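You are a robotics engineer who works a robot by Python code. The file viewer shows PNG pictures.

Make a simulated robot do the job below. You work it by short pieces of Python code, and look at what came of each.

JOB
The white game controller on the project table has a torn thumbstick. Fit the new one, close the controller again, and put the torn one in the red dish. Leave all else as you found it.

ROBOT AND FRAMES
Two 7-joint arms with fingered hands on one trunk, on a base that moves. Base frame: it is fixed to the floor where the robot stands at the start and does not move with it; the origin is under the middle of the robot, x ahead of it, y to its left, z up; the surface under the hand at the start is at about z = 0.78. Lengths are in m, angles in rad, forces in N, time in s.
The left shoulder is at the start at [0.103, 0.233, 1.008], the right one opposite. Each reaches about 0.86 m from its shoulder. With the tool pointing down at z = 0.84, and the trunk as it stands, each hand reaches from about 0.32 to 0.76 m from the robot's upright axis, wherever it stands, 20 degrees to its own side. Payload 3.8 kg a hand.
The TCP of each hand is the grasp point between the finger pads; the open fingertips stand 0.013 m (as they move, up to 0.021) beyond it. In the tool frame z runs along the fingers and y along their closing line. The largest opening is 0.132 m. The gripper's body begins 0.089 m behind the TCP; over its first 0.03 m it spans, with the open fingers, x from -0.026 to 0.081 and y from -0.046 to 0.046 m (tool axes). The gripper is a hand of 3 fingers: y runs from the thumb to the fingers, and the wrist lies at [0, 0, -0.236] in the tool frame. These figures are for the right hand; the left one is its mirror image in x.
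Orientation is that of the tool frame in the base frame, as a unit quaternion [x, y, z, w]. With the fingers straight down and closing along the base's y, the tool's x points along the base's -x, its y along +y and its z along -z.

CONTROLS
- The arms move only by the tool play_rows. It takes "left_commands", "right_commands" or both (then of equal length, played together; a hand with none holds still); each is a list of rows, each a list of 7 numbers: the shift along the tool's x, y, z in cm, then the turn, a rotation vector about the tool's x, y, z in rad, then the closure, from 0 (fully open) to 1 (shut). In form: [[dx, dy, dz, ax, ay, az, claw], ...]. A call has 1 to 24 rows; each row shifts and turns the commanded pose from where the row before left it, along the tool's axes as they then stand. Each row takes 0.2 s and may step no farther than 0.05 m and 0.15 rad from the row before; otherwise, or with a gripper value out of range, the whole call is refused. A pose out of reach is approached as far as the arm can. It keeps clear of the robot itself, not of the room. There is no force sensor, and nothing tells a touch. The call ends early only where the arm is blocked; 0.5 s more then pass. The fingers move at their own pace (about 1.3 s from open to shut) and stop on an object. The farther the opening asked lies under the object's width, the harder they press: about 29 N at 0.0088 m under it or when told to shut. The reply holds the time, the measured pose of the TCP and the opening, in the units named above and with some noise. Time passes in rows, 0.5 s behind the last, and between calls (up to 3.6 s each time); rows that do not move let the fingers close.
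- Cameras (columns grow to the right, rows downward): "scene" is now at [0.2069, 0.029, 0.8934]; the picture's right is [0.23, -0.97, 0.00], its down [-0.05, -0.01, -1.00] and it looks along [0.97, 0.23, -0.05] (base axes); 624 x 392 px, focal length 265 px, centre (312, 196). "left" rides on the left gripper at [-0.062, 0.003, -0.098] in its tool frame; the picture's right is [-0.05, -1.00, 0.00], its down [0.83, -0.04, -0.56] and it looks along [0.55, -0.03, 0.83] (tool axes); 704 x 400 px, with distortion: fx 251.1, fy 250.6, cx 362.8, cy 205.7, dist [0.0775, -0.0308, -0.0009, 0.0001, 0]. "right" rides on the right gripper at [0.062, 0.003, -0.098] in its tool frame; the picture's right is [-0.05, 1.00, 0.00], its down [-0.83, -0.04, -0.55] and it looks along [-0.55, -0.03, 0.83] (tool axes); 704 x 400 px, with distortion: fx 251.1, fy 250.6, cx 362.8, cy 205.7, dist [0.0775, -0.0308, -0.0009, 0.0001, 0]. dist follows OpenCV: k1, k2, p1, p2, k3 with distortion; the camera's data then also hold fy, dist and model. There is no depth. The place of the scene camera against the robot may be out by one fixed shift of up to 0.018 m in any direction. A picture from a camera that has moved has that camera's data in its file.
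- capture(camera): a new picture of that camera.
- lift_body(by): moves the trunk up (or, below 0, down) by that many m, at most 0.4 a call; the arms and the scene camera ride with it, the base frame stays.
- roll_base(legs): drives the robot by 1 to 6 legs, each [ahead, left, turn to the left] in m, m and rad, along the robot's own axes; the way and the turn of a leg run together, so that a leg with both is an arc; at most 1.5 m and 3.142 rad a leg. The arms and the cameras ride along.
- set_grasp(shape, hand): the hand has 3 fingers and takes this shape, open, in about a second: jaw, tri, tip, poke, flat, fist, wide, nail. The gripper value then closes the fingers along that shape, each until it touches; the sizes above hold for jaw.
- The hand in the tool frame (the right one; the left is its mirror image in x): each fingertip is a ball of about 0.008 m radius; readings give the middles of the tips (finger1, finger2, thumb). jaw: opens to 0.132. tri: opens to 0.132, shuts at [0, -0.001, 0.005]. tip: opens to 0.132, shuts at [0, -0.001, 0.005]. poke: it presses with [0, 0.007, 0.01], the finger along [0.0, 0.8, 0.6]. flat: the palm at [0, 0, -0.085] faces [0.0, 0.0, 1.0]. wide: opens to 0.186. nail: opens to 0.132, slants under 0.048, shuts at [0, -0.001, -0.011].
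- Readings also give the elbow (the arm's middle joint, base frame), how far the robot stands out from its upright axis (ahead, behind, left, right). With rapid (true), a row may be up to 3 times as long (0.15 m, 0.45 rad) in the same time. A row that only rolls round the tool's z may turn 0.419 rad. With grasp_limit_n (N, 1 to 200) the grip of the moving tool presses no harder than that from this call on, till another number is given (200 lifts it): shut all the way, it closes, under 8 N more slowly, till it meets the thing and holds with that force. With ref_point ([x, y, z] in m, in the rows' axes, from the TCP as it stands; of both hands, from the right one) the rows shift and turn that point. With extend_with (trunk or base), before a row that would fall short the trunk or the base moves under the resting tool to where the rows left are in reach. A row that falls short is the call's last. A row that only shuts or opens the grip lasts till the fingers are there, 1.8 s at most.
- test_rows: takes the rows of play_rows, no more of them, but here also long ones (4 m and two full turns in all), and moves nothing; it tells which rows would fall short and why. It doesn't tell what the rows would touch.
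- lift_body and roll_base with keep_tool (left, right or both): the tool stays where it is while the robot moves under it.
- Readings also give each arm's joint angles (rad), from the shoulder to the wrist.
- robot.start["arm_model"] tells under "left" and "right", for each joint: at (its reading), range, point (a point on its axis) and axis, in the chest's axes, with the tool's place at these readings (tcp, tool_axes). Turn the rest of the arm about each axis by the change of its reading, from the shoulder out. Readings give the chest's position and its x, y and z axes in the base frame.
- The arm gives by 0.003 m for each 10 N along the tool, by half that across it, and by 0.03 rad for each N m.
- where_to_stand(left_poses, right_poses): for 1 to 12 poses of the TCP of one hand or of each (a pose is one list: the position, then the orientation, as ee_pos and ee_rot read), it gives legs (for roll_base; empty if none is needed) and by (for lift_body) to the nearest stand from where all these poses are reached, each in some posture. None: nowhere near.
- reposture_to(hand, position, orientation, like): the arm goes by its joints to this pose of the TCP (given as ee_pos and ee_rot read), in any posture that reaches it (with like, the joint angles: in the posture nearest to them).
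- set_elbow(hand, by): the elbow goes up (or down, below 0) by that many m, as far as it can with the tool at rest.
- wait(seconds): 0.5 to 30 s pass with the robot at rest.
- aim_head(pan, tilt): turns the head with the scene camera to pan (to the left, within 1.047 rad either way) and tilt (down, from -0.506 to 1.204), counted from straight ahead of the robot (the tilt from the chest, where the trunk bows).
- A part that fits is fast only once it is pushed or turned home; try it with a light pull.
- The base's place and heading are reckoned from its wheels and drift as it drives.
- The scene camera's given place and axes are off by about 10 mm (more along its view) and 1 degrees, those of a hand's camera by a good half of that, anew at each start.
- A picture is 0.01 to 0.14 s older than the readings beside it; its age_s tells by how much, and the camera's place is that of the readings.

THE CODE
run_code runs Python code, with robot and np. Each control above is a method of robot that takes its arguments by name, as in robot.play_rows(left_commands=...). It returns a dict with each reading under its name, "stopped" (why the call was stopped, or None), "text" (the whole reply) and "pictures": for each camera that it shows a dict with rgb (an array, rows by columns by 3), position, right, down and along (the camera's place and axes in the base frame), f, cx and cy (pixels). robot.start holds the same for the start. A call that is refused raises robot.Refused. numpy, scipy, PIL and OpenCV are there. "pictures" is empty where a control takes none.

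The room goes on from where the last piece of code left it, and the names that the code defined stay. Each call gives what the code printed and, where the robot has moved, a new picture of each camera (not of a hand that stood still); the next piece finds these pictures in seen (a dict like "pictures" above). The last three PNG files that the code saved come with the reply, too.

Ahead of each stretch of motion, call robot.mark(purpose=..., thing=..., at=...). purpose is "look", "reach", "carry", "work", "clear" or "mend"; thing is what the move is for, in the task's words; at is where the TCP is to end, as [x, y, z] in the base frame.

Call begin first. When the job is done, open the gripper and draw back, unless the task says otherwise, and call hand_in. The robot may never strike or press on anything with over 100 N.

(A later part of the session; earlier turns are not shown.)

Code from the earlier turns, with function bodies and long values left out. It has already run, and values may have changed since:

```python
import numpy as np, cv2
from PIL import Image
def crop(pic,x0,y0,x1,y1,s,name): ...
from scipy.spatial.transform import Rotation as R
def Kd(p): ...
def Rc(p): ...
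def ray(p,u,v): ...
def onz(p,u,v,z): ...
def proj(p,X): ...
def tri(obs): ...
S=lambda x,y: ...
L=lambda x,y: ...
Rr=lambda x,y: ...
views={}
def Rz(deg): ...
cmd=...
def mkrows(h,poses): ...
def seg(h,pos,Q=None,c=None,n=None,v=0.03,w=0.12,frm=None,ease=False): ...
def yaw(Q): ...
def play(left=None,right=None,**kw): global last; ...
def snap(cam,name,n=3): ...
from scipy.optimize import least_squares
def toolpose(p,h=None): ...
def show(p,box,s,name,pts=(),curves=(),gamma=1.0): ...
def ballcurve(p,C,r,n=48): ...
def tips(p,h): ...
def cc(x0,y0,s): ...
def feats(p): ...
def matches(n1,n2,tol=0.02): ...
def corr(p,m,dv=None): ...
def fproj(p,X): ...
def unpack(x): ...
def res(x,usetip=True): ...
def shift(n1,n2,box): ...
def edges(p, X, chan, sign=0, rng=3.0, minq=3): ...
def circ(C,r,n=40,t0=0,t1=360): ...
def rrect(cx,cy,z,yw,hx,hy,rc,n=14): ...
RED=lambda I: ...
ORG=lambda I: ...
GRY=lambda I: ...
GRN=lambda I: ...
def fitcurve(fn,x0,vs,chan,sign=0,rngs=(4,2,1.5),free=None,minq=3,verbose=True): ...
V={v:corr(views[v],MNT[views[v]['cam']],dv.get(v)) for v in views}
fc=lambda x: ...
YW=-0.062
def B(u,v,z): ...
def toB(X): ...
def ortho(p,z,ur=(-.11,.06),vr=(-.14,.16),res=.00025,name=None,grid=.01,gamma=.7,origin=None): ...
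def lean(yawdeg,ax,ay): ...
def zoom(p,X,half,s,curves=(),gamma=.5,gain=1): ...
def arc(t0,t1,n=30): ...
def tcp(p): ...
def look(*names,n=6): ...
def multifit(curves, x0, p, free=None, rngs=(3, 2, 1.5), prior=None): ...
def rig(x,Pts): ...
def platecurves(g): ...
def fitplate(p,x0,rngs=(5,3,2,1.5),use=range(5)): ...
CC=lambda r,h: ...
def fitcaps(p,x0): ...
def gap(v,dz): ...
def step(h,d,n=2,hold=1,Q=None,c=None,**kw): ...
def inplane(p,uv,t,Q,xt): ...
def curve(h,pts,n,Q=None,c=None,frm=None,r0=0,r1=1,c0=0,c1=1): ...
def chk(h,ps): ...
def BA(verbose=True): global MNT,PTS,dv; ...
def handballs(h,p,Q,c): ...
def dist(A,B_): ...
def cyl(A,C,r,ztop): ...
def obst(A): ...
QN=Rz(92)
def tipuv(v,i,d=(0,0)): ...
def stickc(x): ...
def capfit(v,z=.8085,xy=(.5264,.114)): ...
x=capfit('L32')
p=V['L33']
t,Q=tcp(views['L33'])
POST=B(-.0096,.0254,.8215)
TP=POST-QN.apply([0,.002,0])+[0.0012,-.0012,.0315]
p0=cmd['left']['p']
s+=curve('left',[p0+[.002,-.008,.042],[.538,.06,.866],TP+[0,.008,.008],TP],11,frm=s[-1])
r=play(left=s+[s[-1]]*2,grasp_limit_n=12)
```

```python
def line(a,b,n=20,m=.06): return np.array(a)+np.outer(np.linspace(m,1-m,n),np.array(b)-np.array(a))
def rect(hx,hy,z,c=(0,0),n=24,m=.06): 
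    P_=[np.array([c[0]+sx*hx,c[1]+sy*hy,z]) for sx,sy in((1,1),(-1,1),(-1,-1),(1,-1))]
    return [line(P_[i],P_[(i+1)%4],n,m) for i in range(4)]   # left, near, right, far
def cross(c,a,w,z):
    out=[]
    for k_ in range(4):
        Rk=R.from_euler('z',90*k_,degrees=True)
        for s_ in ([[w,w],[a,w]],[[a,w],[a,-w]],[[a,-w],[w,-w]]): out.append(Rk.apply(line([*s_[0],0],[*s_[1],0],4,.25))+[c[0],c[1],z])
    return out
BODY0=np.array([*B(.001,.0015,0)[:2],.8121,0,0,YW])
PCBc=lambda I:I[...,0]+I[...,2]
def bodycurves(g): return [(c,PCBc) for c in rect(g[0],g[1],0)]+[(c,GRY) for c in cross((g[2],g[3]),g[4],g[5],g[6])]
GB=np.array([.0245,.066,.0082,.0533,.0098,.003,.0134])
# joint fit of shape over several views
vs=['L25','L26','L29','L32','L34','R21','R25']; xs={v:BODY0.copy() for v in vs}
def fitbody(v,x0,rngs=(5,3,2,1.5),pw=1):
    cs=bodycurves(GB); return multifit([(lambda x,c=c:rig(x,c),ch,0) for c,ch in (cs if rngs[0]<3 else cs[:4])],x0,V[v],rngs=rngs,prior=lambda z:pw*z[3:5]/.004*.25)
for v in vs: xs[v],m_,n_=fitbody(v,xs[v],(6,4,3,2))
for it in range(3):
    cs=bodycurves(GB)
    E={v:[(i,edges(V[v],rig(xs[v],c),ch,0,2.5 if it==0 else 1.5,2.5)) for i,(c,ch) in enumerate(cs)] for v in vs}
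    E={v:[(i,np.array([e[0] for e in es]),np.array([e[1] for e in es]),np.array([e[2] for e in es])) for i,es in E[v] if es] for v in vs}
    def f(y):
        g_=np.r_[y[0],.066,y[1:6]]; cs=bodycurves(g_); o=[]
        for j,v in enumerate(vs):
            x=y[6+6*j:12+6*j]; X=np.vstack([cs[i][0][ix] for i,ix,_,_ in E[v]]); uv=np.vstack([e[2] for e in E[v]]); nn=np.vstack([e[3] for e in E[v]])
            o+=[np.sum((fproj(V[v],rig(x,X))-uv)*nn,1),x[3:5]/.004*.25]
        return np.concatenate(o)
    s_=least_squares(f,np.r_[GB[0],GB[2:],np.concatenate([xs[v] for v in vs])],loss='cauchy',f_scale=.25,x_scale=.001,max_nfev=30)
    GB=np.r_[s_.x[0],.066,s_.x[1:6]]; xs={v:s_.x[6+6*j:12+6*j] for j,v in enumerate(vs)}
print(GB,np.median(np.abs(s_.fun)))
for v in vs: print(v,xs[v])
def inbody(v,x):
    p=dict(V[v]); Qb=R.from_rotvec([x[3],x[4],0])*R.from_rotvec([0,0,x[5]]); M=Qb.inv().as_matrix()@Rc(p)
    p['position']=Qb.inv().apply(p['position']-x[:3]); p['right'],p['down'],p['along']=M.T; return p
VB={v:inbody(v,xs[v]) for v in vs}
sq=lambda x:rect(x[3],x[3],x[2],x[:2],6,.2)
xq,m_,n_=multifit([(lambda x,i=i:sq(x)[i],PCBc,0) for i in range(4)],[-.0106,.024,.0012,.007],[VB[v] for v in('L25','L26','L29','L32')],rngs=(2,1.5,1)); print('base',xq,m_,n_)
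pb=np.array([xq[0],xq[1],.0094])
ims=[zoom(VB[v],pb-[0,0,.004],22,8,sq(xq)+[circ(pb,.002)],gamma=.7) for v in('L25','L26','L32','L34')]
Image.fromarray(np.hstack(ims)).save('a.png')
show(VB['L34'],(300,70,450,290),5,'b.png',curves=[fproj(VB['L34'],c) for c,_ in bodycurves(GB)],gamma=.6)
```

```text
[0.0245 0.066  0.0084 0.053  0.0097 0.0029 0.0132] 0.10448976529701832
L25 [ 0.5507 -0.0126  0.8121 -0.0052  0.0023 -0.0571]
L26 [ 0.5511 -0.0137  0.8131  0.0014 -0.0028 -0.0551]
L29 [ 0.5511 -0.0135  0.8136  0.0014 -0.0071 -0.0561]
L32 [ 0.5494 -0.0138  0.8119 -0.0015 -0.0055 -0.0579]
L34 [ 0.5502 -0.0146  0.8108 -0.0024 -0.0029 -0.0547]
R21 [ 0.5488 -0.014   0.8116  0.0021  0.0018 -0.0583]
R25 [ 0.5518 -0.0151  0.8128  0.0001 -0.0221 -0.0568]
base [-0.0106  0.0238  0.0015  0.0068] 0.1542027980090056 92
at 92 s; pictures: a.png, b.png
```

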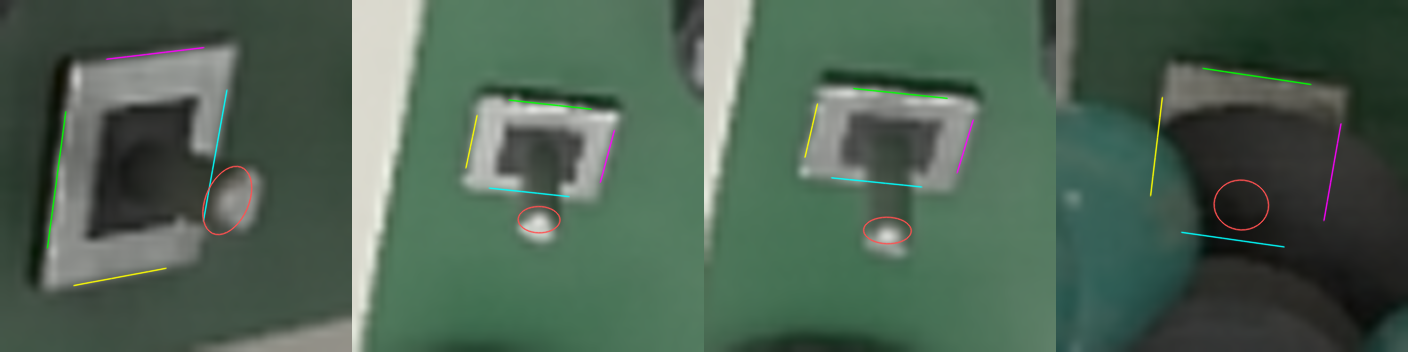

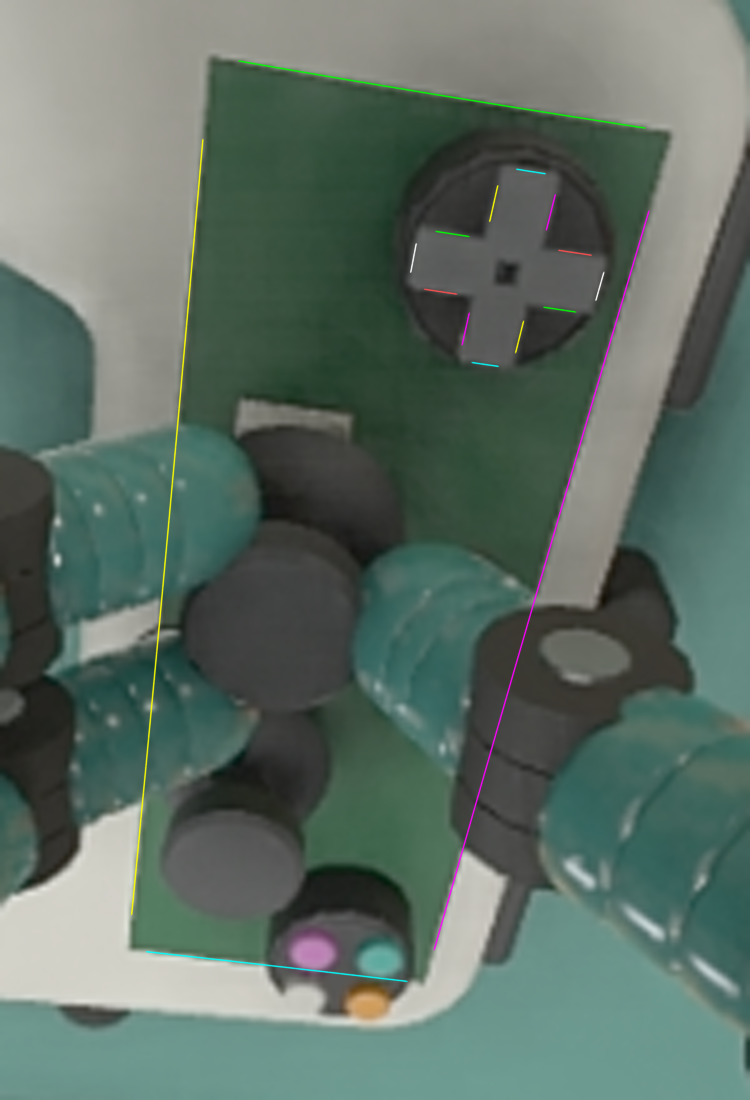

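```python
for v in ('R22','L21','L22'):
    xs[v],m_,n_=fitbody(v,BODY0,(6,4,3,2)); xs[v],m_,n_=fitbody(v,xs[v],(2,1.5)); VB[v]=inbody(v,xs[v])
def az(p,C): d=p['position']-C; return np.degrees(np.arctan2(d[1],d[0]))
def genfit(items,x0,free,rngs=(3,2,1.5),prior=None):
    x=np.array(x0,float)
    for rg in rngs:
        E=[(q_,fn,edges(q_,fn(x),ch,sg,rg,mq)) for q_,fn,ch,sg,mq in items]
        E=[(q_,fn,np.array([e[0] for e in es]),np.array([e[1] for e in es]),np.array([e[2] for e in es])) for q_,fn,es in E if es]
        def f(y):
            z=x.copy(); z[free]=y; o=[np.sum((fproj(q_,fn(z)[i])-uv)*n,1) for q_,fn,i,uv,n in E]
            if prior: o.append(prior(z))
            return np.concatenate(o)
        s=least_squares(f,x[free],loss='cauchy',f_scale=.25,x_scale=.001); x[free]=s.x
    return x,round(np.median(np.abs(s.fun)),3),len(s.fun),np.sqrt(np.diag(np.linalg.pinv(s.jac.T@s.jac)))*.2
its=[]; its2=[]
for v,sg in (('L25',-1),('L26',-1),('R21',-1),('R21',1),('L21',1),('R22',1),('L32',-1)):
    C=np.array([-.0106,sg*.0239,0]); a_=az(VB[v],C)
    its.append((VB[v],lambda x,sg=sg,a_=a_:circ([x[0],sg*x[1],x[2]],x[3],30,a_-100,a_+100),GRN,0,2))
    if v not in('L25',): its2.append((VB[v],lambda x,sg=sg,a_=a_:circ([x[0],sg*x[1],x[2]],x[3],30,a_+100,a_+260),GRN,0,2))
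SK,m_,n_,sd=genfit(its,[-.0106,.0239,.002,.0127],[0,1,2,3]); print('skirt',SK,m_,n_,sd)
CP,m_,n_,sd=genfit(its2,[-.0106,.0239,.0228,.0095],[0,1,2,3]); print('cap',CP,m_,n_,sd)
ims=[zoom(VB[v],[-.0106,sg*.0239,.012],30,6,[circ([SK[0],sg*SK[1],SK[2]],SK[3]),circ([CP[0],sg*CP[1],CP[2]],CP[3])],gamma=.6) for v,sg in(('L25',-1),('L26',-1),('R21',1),('L21',1))]
Image.fromarray(np.hstack(ims)).save('a.png')
```

```text
skirt [-0.011   0.0239  0.0006  0.0135] 0.392 157 [0.     0.0001 0.0001 0.    ]
cap [-0.0106  0.024   0.0236  0.0092] 0.244 139 [0.     0.     0.0001 0.    ]
at 92 s; pictures: a.png
```

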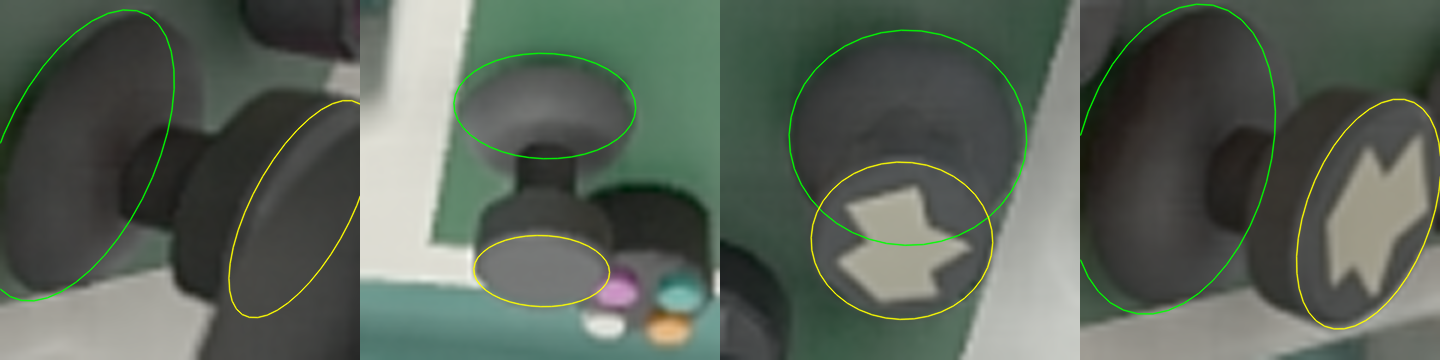

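```python
GN=lambda I:100*(2*I[...,1]-I[...,0]-I[...,2])/(I.sum(2)+15)
its=[(q_,fn,GN,0,1.5) for q_,fn,_,_,_ in its]
SK,m_,n_,sd=genfit(its,[-.0106,.0239,.002,.0127],[0,1,2,3],rngs=(2,1.5,1.5)); print('skirt',SK,m_,n_,sd)
ims=[zoom(VB[v],[-.0106,sg*.0239,.012],30,6,[circ([SK[0],sg*SK[1],SK[2]],SK[3]),circ([CP[0],sg*CP[1],CP[2]],CP[3])],gamma=.6) for v,sg in(('L25',-1),('L26',-1),('R21',1),('L21',1))]
Image.fromarray(np.hstack(ims)).save('a.png')
HS=CP[2]-SK[2]
def srig(x,Pts): return x[:3]+R.from_rotvec([x[3],x[4],0]).apply(Pts)   # origin: middle of the skirt's rim
def sparts(x): return [srig(x,circ([0,0,0],SK[3],30,0,115)),srig(x,circ([0,0,HS],CP[3],40,130,400))]
def fitstick(p,x0,free=(0,1,2,3,4),rngs=(3,2,1.5,1)):
    return genfit([(p,lambda x:sparts(x)[0],GN,0,1.5),(p,lambda x:sparts(x)[1],GRN,0,2)],x0,list(free),rngs,prior=lambda z:z[3:5]/.1*.2)
t,Q=tcp(views['L34'])
x34,m_,n_,sd=fitstick(VB['L34'],[-.0095,.0235,.0175,0,0]); print(x34,m_,n_,sd,np.degrees(x34[3:]))
Image.fromarray(zoom(VB['L34'],x34[:3]+[0,0,.012],36,12,sparts(x34)+[circ([-.0106,.0239,x34[2]],SK[3])],gamma=.5)).save('b.png')
```

```text
skirt [-0.0106  0.024   0.0017  0.0127] 0.314 207 [0. 0. 0. 0.]
[-0.0099  0.0232  0.0175  0.0718 -0.0467] 0.197 56 [0.0001 0.0002 0.0004 0.0079 0.0054] [ 4.1155 -2.6767]
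at 92 s; pictures: a.png, b.png
```

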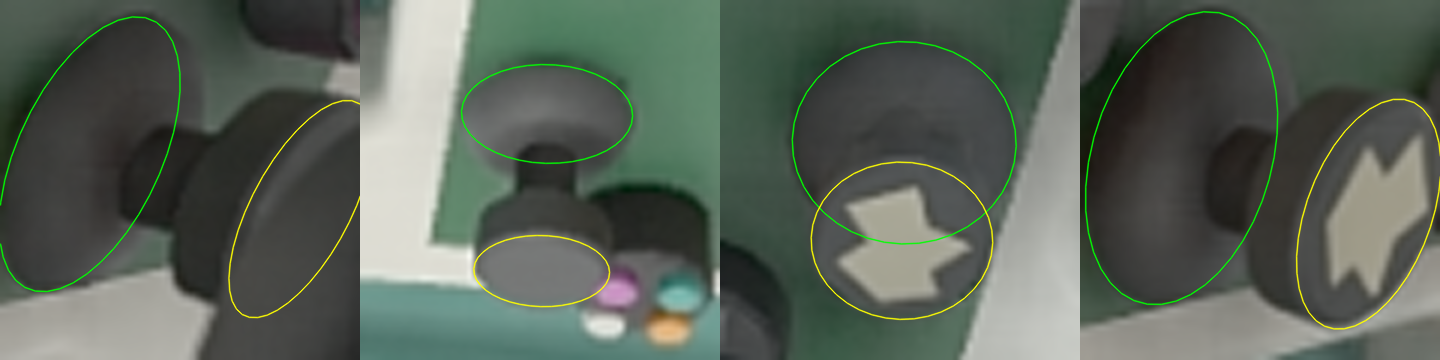

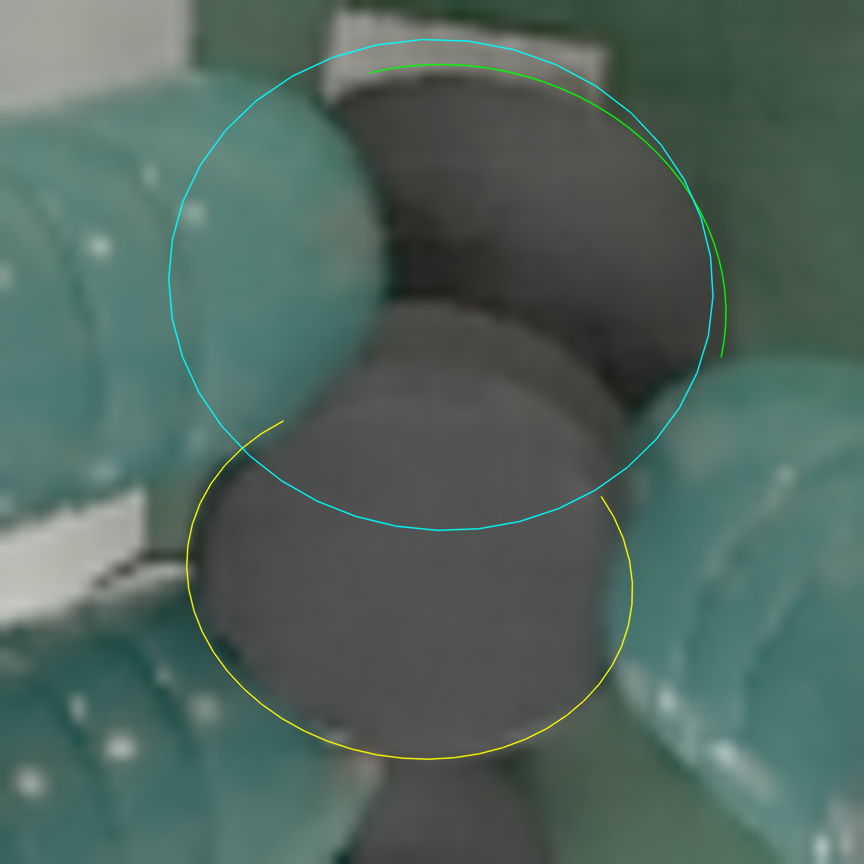

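```python
# learn the cap's lower edge from the seated stick
its=[(VB[v],lambda x,a_=az(VB[v],np.array([-.0106,sg*.024,0])),sg=sg:circ([-.0106,sg*.024,x[0]],.0095,20,a_-55,a_+55),GRY,0,.8) for v,sg in(('L21',1),('L22',1),('L25',-1),('L26',-1),('R22',1))]
cb,m_,n_,sd=genfit(its,[.0178],[0],rngs=(2,1.5,1)); print(cb,m_,n_)
HB=cb[0]-SK[2]
def sparts(x): return [srig(x,circ([0,0,0],SK[3],12,0,48)),srig(x,circ([0,0,0],SK[3],14,60,112)),srig(x,circ([0,0,HS],CP[3],14,215,320)),srig(x,circ([0,0,HB],.0095,14,35,105)),srig(x,circ([0,0,HS],CP[3],8,160,205))]
CH=[(GN,1.5),(GRY,1.5),(GRN,1.5),(GRY,.8),(RED,1)]
def fitstick(p,x0,free=(0,1,2,3,4),rngs=(2,1.5,1),prior=None):
    return genfit([(p,lambda x,i=i:sparts(x)[i],CH[i][0],0,CH[i][1]) for i in range(5)],x0,list(free),rngs,prior=prior)
for z0 in (.0165,.0175,.0185):
    x34,m_,n_,sd=fitstick(VB['L34'],[-.010,.0227,z0,.04,-.04],free=(0,1,3,4)); print(x34,m_,n_,np.degrees(x34[3:]))
x34,m_,n_,sd=fitstick(VB['L34'],[-.010,.0227,.0175,.04,-.04]); print(x34,m_,n_,sd,np.degrees(x34[3:]))
Image.fromarray(zoom(VB['L34'],x34[:3]+[0,0,.012],36,12,sparts(x34),gamma=.5)).save('a.png')
def fitscene(v):
    cs=rect(GB[0],GB[1],0); x,m_,n_=multifit([(lambda x,c=c:rig(x,c),GN,0) for c in cs[:3]]+[(lambda x:rig(x,circ([-.0106,-.024,.0208],.0095,6,80,100)),GRY,0),(lambda x:rig(x,circ([-.0106,-.024,.0208],.0095,6,260,280)),GRY,0)],xs['L26']*[1,1,1,0,0,1],V[v],free=[1,2,3],rngs=(3,2,1.5)); return x
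xs['S34']=fitscene('S34'); VB['S34']=inbody('S34',xs['S34']); print(xs['S34'])
cv=[srig(x34,circ([0,0,0],SK[3])),srig(x34,circ([0,0,HB],.0095)),circ([-.0106,.0239,.01],.002),circ([-.0106,.0239,.002],.002),circ([-.0106,-.024,SK[2]],SK[3]),circ([-.0106,-.024,CP[2]],CP[3])]
show(VB['S34'],(360,205,440,260),16,'b.png',curves=[fproj(VB['S34'],c) for c in cv],gamma=.6)
```

```text
[0.0179] 0.202 95
[-0.0096  0.0222  0.0165  0.0199 -0.0583] 0.185 54 [ 1.1386 -3.3376]
[-0.0097  0.0226  0.0175  0.0145 -0.0525] 0.175 58 [ 0.8283 -3.0083]
[-0.0098  0.023   0.0185  0.0089 -0.0464] 0.106 55 [ 0.5102 -2.6601]
[-0.0098  0.0229  0.0182  0.0102 -0.0489] 0.109 56 [0.0001 0.0001 0.0003 0.0043 0.004 ] [ 0.5869 -2.7991]
[ 0.5511 -0.0146  0.8116 -0.001  -0.     -0.0551]
at 92 s; pictures: a.png, b.png
```

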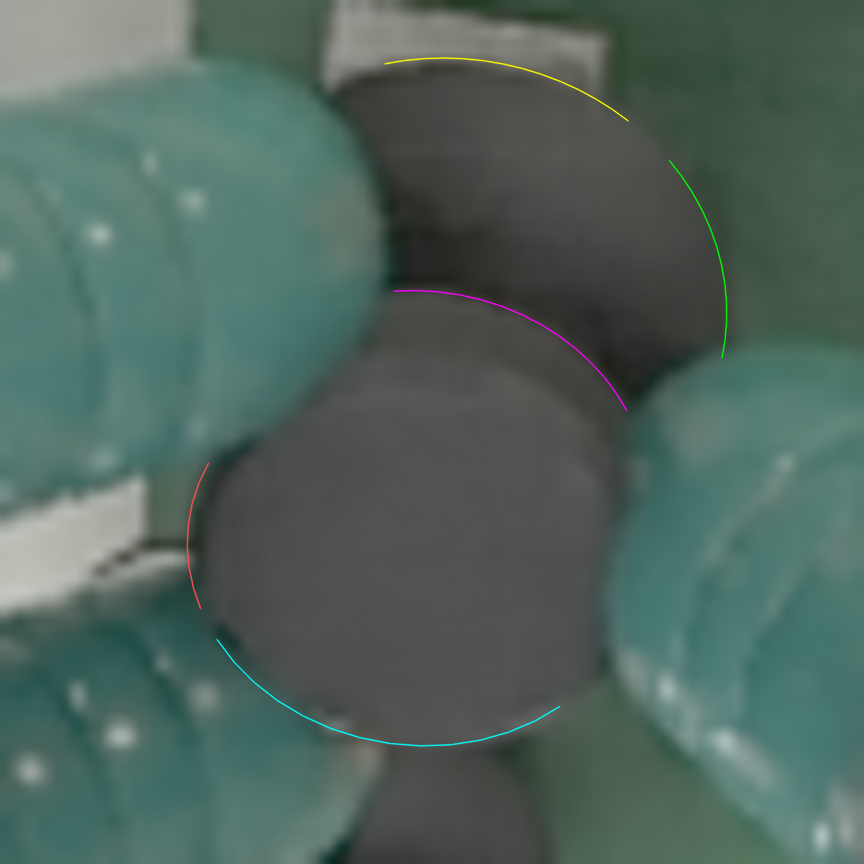

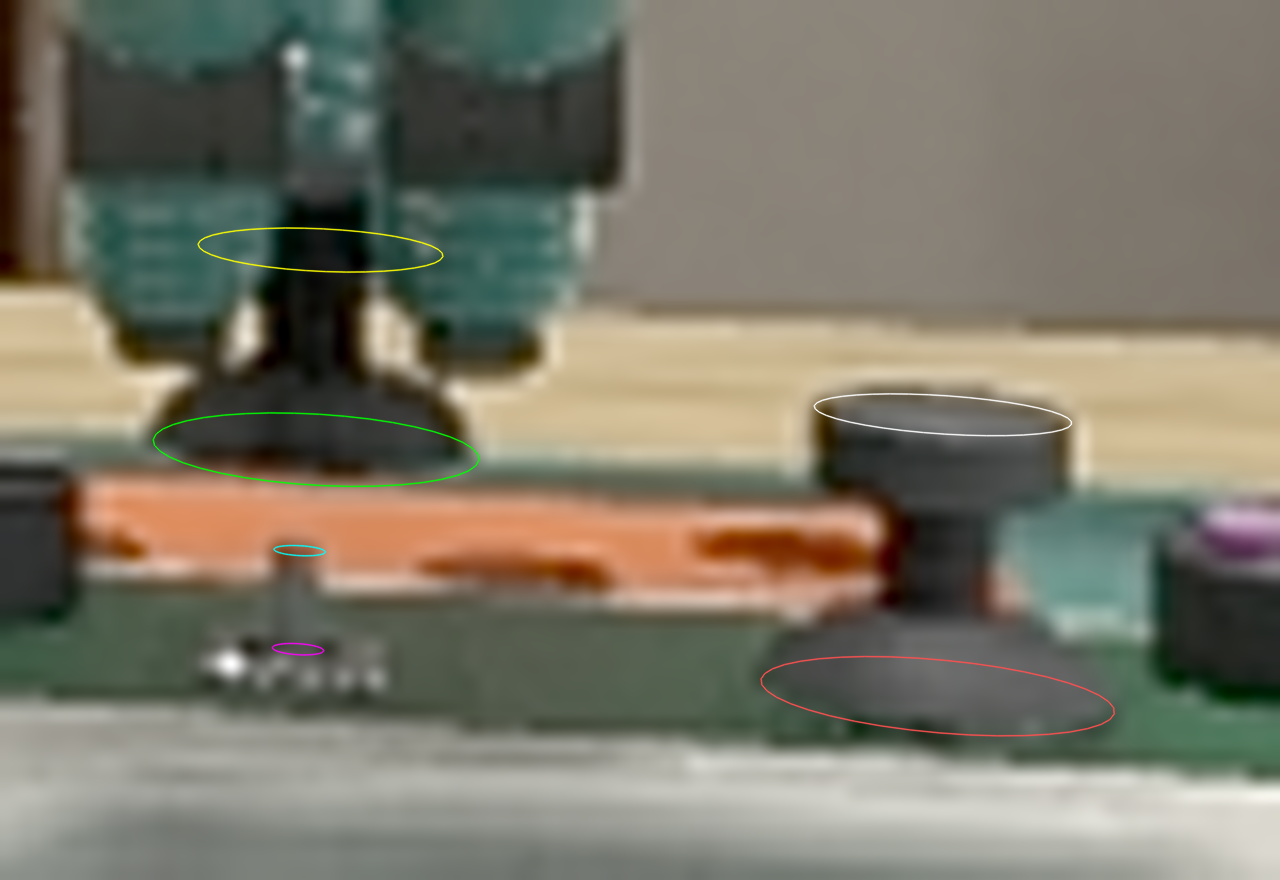

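```python
PB=np.array([-.0106,.0239,0]); QB=R.from_euler('z',-.056)
def aimstick(v,x,ztarget,rot=True,gain=1.0):
    t,Q=tcp(views[v]); Xs=rig(xs[v],x[:3]); d=t-Xs
    Rr_=R.from_rotvec(QB.apply([-x[3],-x[4],0])) if rot else R.identity()
    dl=QB.apply(np.r_[gain*(PB[:2]-x[:2]),ztarget-x[2]])
    return cmd['left']['p']+dl+Rr_.apply(d)-d,Rr_*cmd['left']['R']
def meas(v,x0,n=6,scene=True):
    look(v,n=n); xs[v],_,_=fitbody(v,xs['L34'],(5,3,2)); xs[v],m1,_=fitbody(v,xs[v],(2,1.5)); VB[v]=inbody(v,xs[v])
    x,m_,n_,sd=fitstick(VB[v],x0,rngs=(3,2,1.5,1))
    print(v,'body',xs[v],round(m1,2),'| socket-post mm',((x[:2]-PB[:2])*1e3).round(2),'rim z mm',round(x[2]*1e3,2),'tilt',np.degrees(x[3:]).round(2),m_,n_)
    t,Q=tcp(views[v]); print(' cap top in hand mm',Q.inv().apply(rig(xs[v],srig(x,np.array([0,0,HS])))-t)*1e3,'tcp in body',QB.inv().apply(t-xs[v][:3])*1e3)
    Image.fromarray(zoom(VB[v],x[:3]+[0,0,.012],45,10,sparts(x),gamma=.5)).save('a.png')
    if scene:
        w='S'+v[1:]; look(w,n=4); xs[w]=fitscene(w); VB[w]=inbody(w,xs[w])
        cv=[srig(x,circ([0,0,0],SK[3])),circ([-.0106,.0239,.002],.002),circ([-.0106,-.024,SK[2]],SK[3])]
        show(VB[w],(360,210,440,265),16,'b.png',curves=[fproj(VB[w],c) for c in cv],gamma=.6)
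    return x
x34[2]=.0185;x34[1]=.02285
pn,Qn=aimstick('L34',x34,.0122); print(pn,yaw(Qn))
s=seg('left',pn,Qn,n=4,ease=True)
r=play(left=s+[s[-1]]*2)
x35=meas('L35',np.r_[PB[:2],.012,0,0])
```

```text
[0.5448 0.0107 0.8466] [ 2.8408  0.3302 92.0082]
left t 92.8 cmd [0.5448 0.0107 0.8466] meas [0.5436 0.0111 0.8465] rpy [ 2.68  0.36 92.12] open 0.0104 stopped None
L35 tcp [0.5442 0.0119 0.8476] [ 2.61  0.31 92.05]
L35 body [ 0.5505 -0.0145  0.8131 -0.0019 -0.0057 -0.0559] 0.18 | socket-post mm [0.69 0.88] rim z mm 11.69 tilt [ 0.37 -0.37] 0.112 57
 cap top in hand mm [1.0095 2.5371 1.2067] tcp in body [-7.7605 25.9389 34.5401]
at 93 s; pictures: scene, left, a.png, b.png
```

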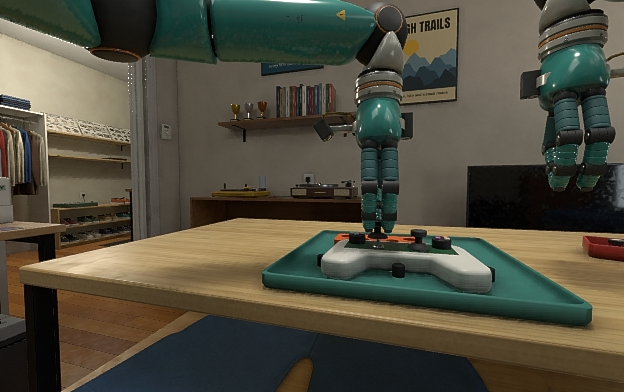

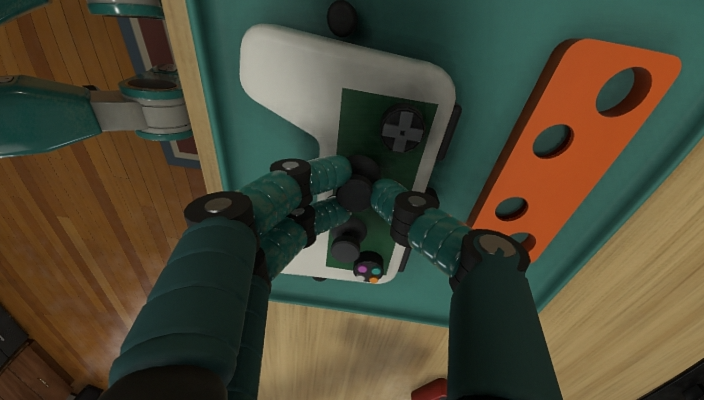

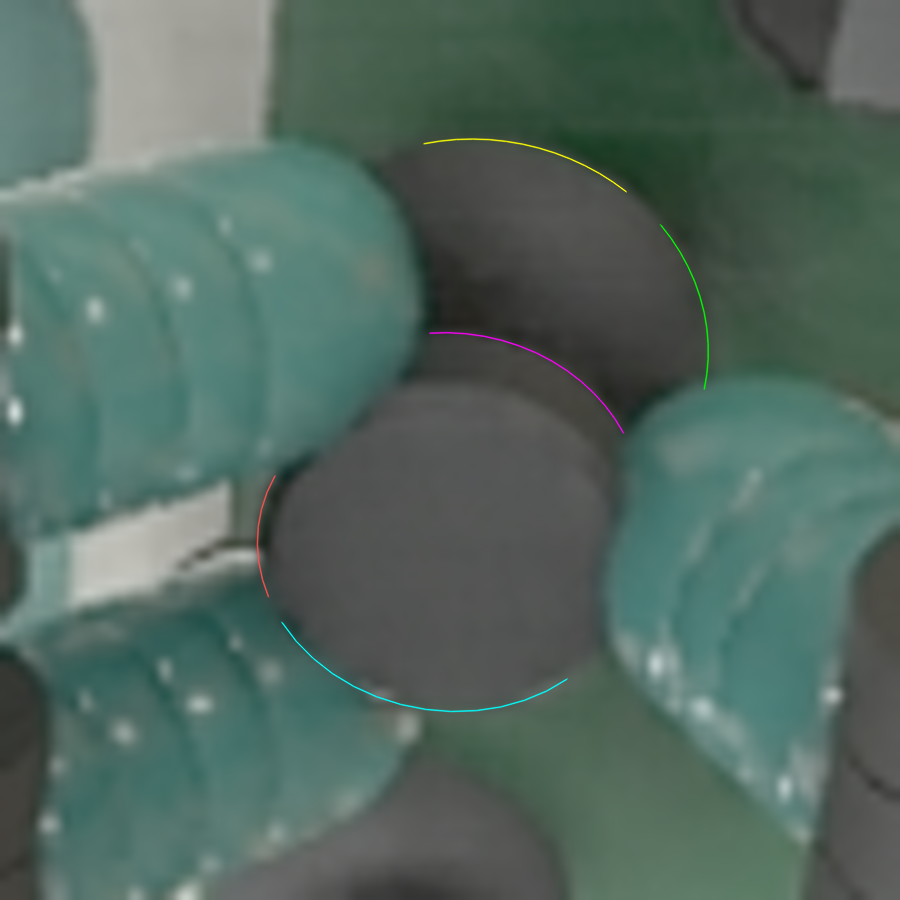

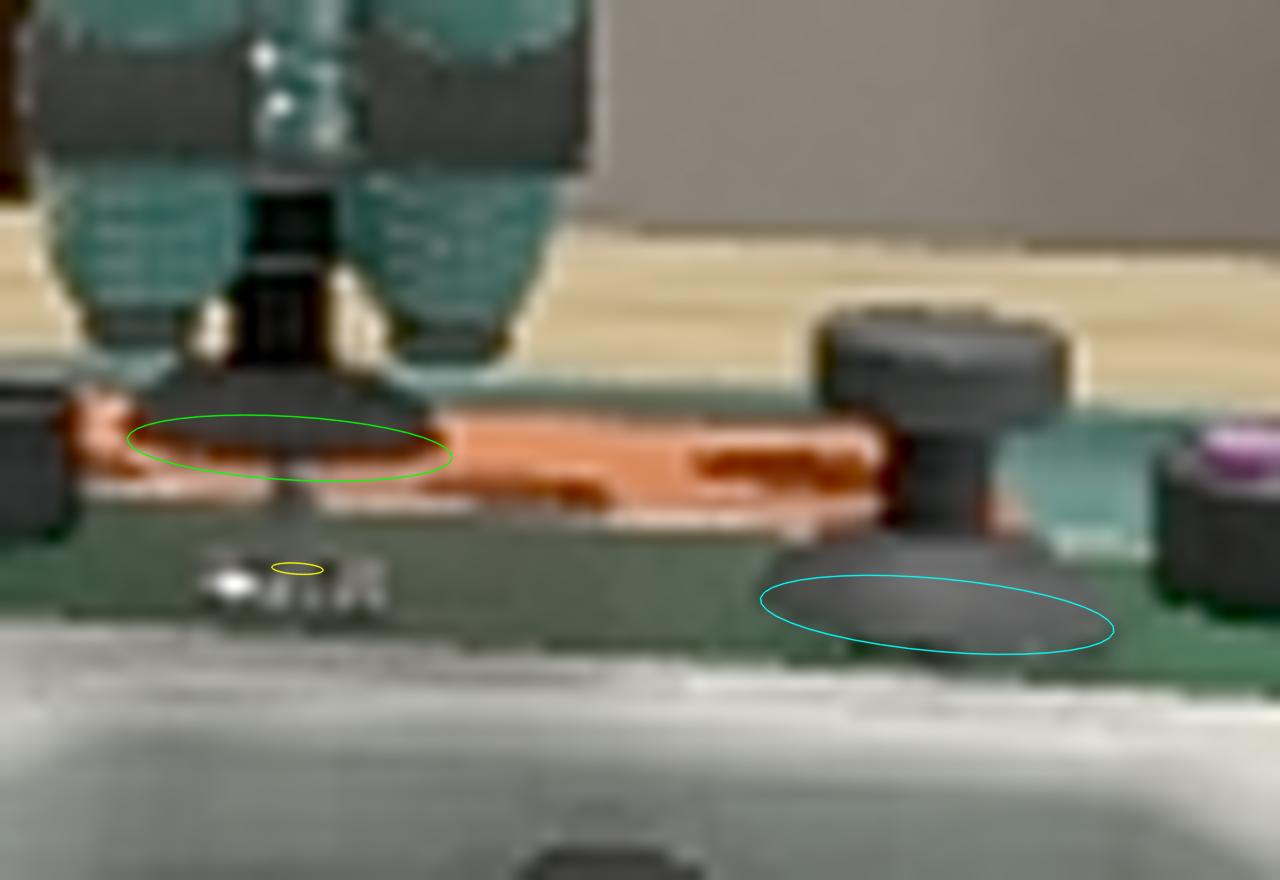

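```python
d=QB.apply([-.7,-.85,-2.0])
r=step('left',d,n=2,hold=3)
x36=meas('L36',np.r_[PB[:2],.010,0,0])
```

```text
left t 94.0 cmd [0.544  0.0099 0.8446] meas [0.5439 0.0108 0.8442] rpy [ 2.68  0.36 92.12] open 0.0105 stopped None
L36 tcp [0.5426 0.0114 0.8451] [ 2.73  0.25 92.09]
L36 body [ 0.5496 -0.0145  0.812  -0.0013 -0.0024 -0.0554] 0.17 | socket-post mm [0.13 0.3 ] rim z mm 10.31 tilt [ 0.17 -0.93] 0.103 58
 cap top in hand mm [0.9624 2.591  1.1168] tcp in body [-8.3844 25.3767 33.1099]
at 94 s; pictures: scene, a.png, b.png
```

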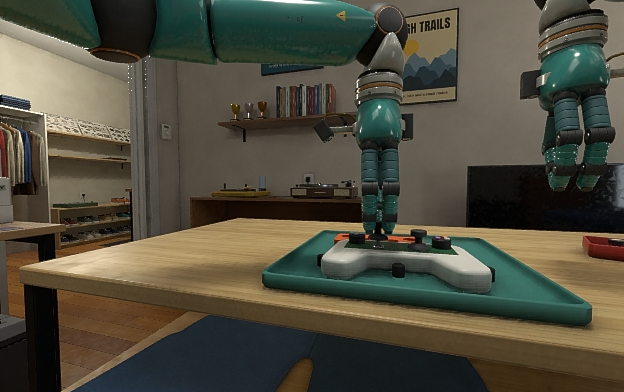

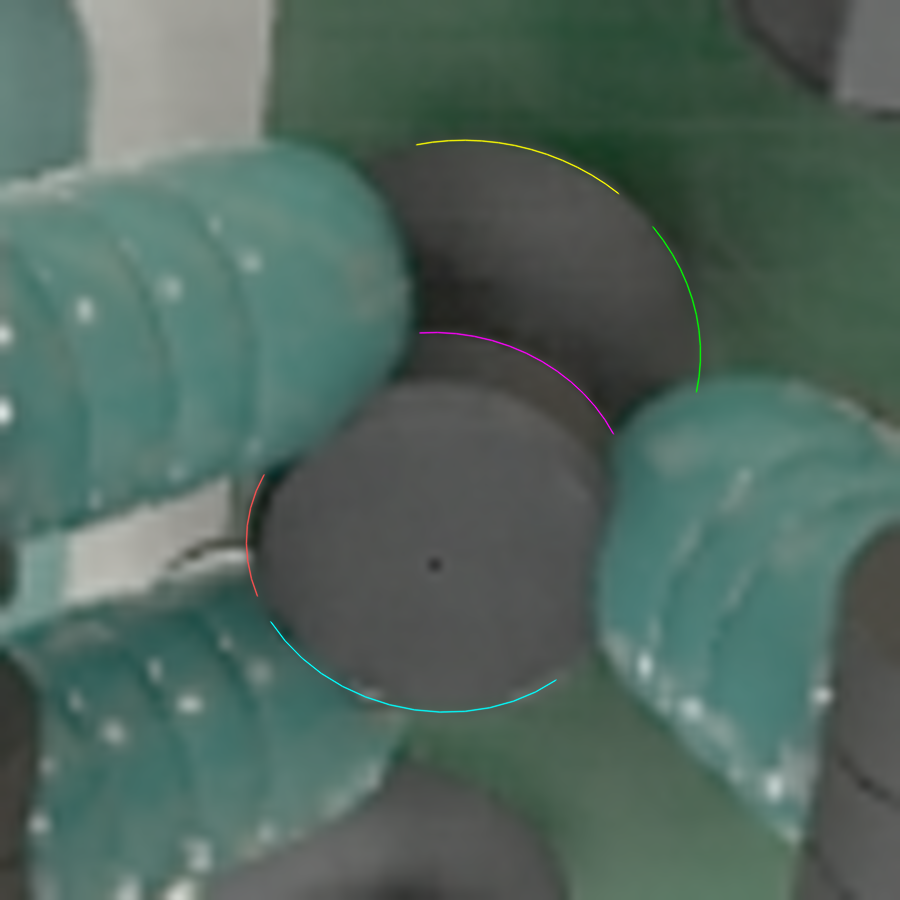

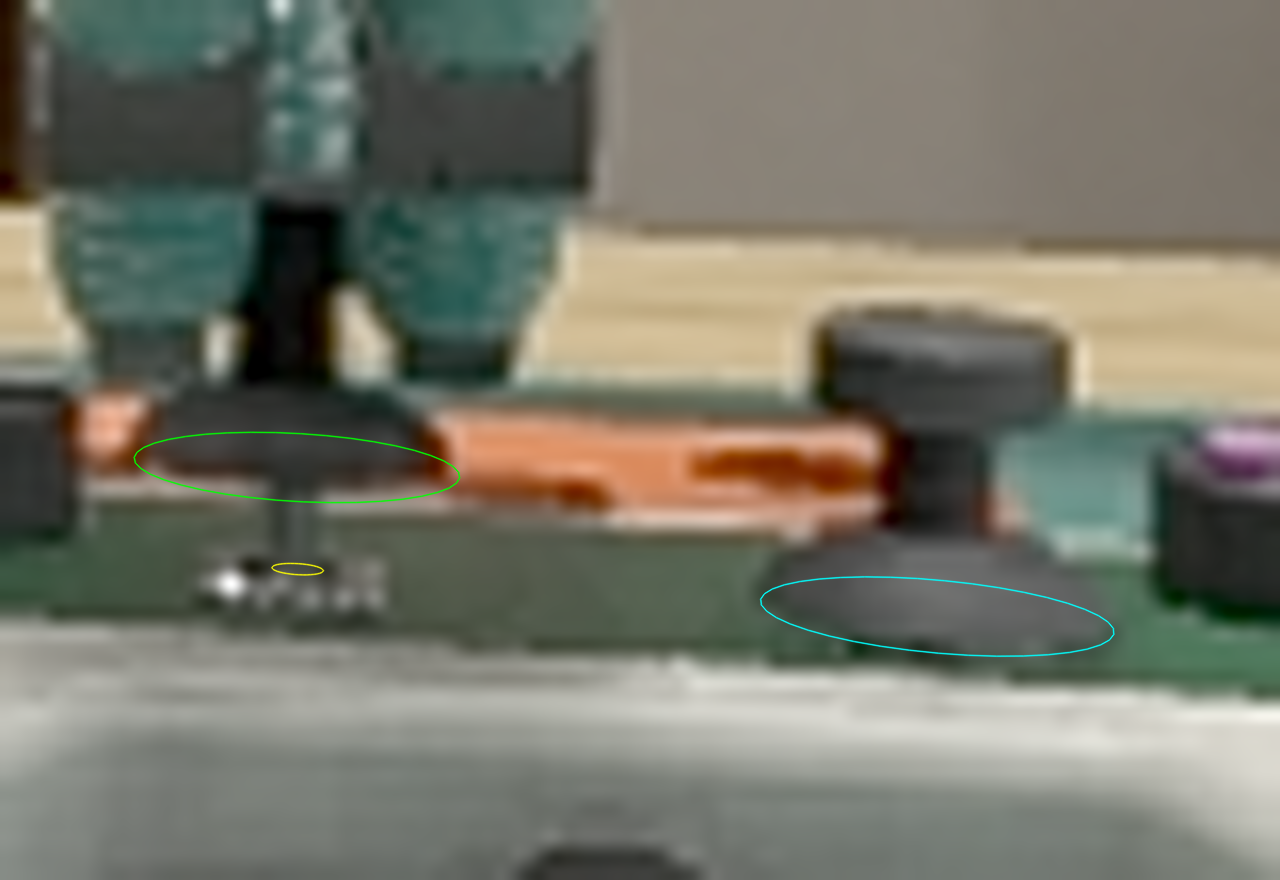

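```python
robot.mark(purpose='work',thing="the new thumbstick",at=[.5426,.011,.8355])
r=step('left',QB.apply([-.1,-.35,-4.0]),n=4,hold=2); print(r['left_fingertips'])
x37=meas('L37',np.r_[PB[:2],.0065,0,0])
```

```text
left t 95.3 cmd [0.5439 0.0095 0.8406] meas [0.5436 0.0098 0.8423] rpy [ 2.6   0.44 92.12] open 0.011 stopped None
[[-0.0124, 0.0119, 0.0052], [0.0121, 0.0109, 0.005], [-0.0001, -0.0142, 0.0034]]
L37 tcp [0.5434 0.011  0.8421] [ 2.62  0.41 92.14]
L37 body [ 0.5507 -0.0143  0.8123 -0.0022 -0.0028 -0.0541] 0.12 | socket-post mm [-0.16 -0.13] rim z mm 7.35 tilt [ 0.63 -0.41] 0.149 56
 cap top in hand mm [1.0964 2.3899 0.8304] tcp in body [-8.7362 24.8921 29.8489]
at 95 s; pictures: scene, left, a.png, b.png
```

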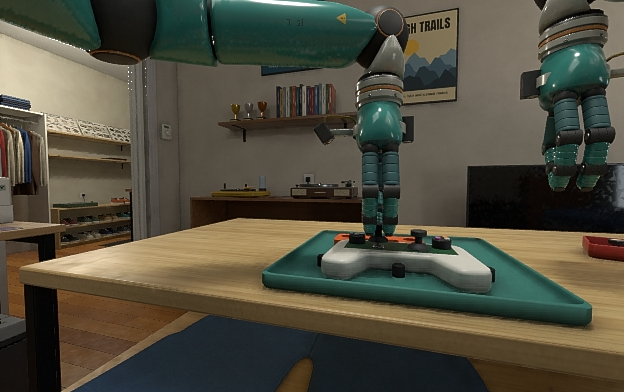

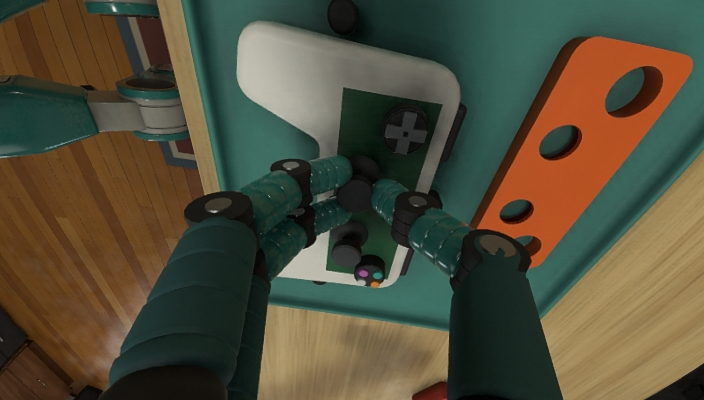

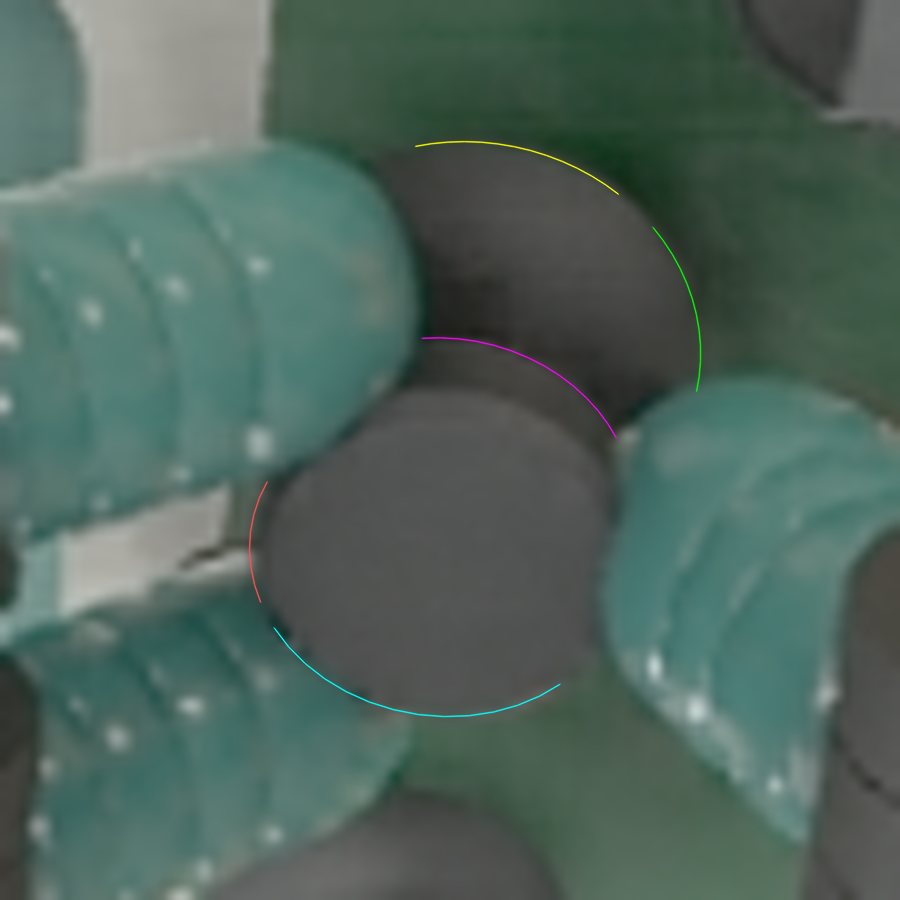

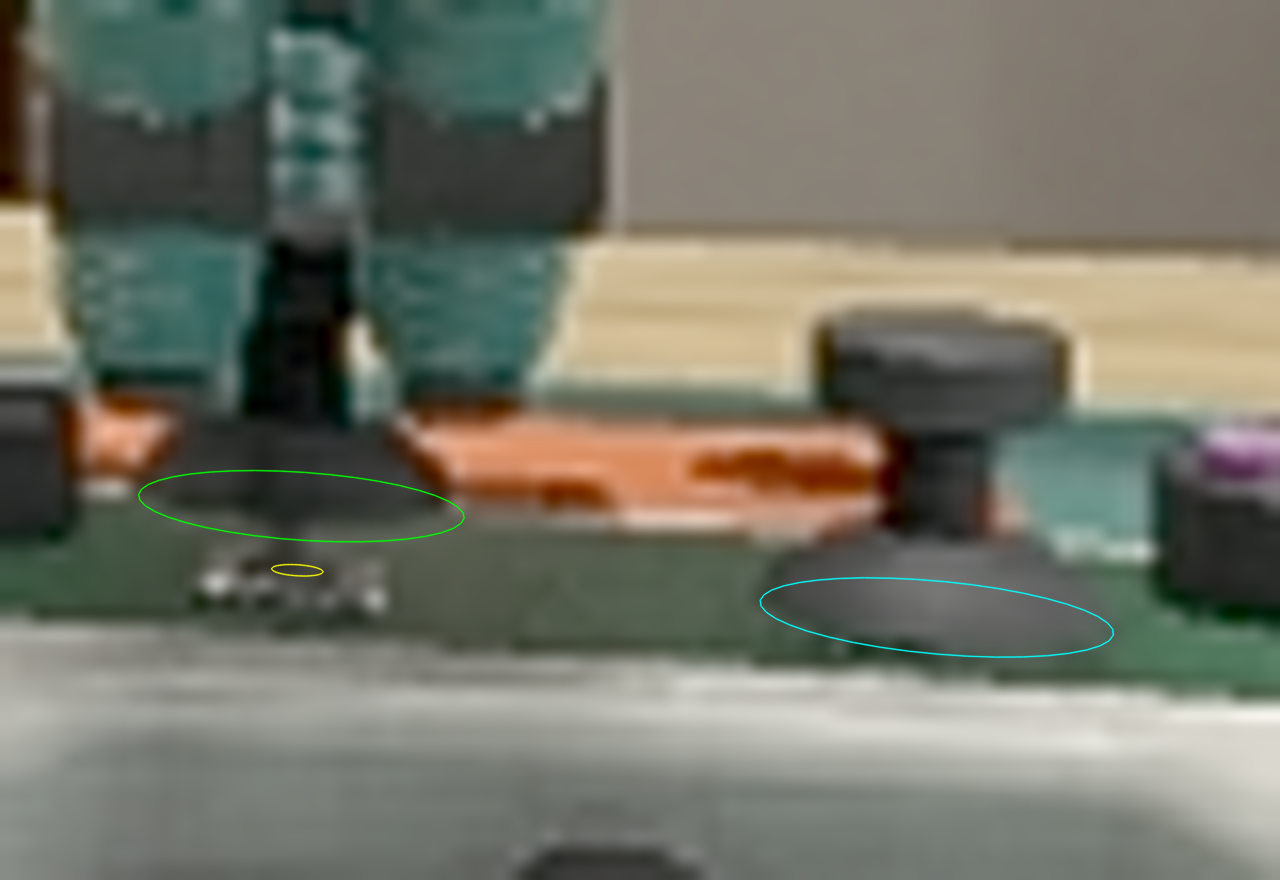

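```python
r=step('left',[0,0,-4.0],n=4,hold=2,grasp_limit_n=20); print(r['left_fingertips'])
x38=meas('L38',np.r_[PB[:2],.0045,0,0])
```

```text
left t 96.7 cmd [0.5439 0.0095 0.8366] meas [0.5446 0.0106 0.8383] rpy [ 2.44  0.44 92.12] open 0.0113 stopped None
[[-0.0114, 0.0115, 0.0039], [0.0118, 0.0114, 0.0033], [0.0006, -0.0134, 0.0035]]
L38 tcp [0.5438 0.0122 0.84  ] [ 2.53  0.42 92.11]
L38 body [ 0.5513 -0.0129  0.8124 -0.002  -0.0058 -0.0559] 0.12 | socket-post mm [ 0.17 -0.14] rim z mm 6.06 tilt [ 0.88 -1.29] 0.138 55
 cap top in hand mm [ 0.9854  2.3021 -0.1102] tcp in body [-8.8948 24.6569 27.598 ]
at 97 s; pictures: scene, a.png, b.png
```

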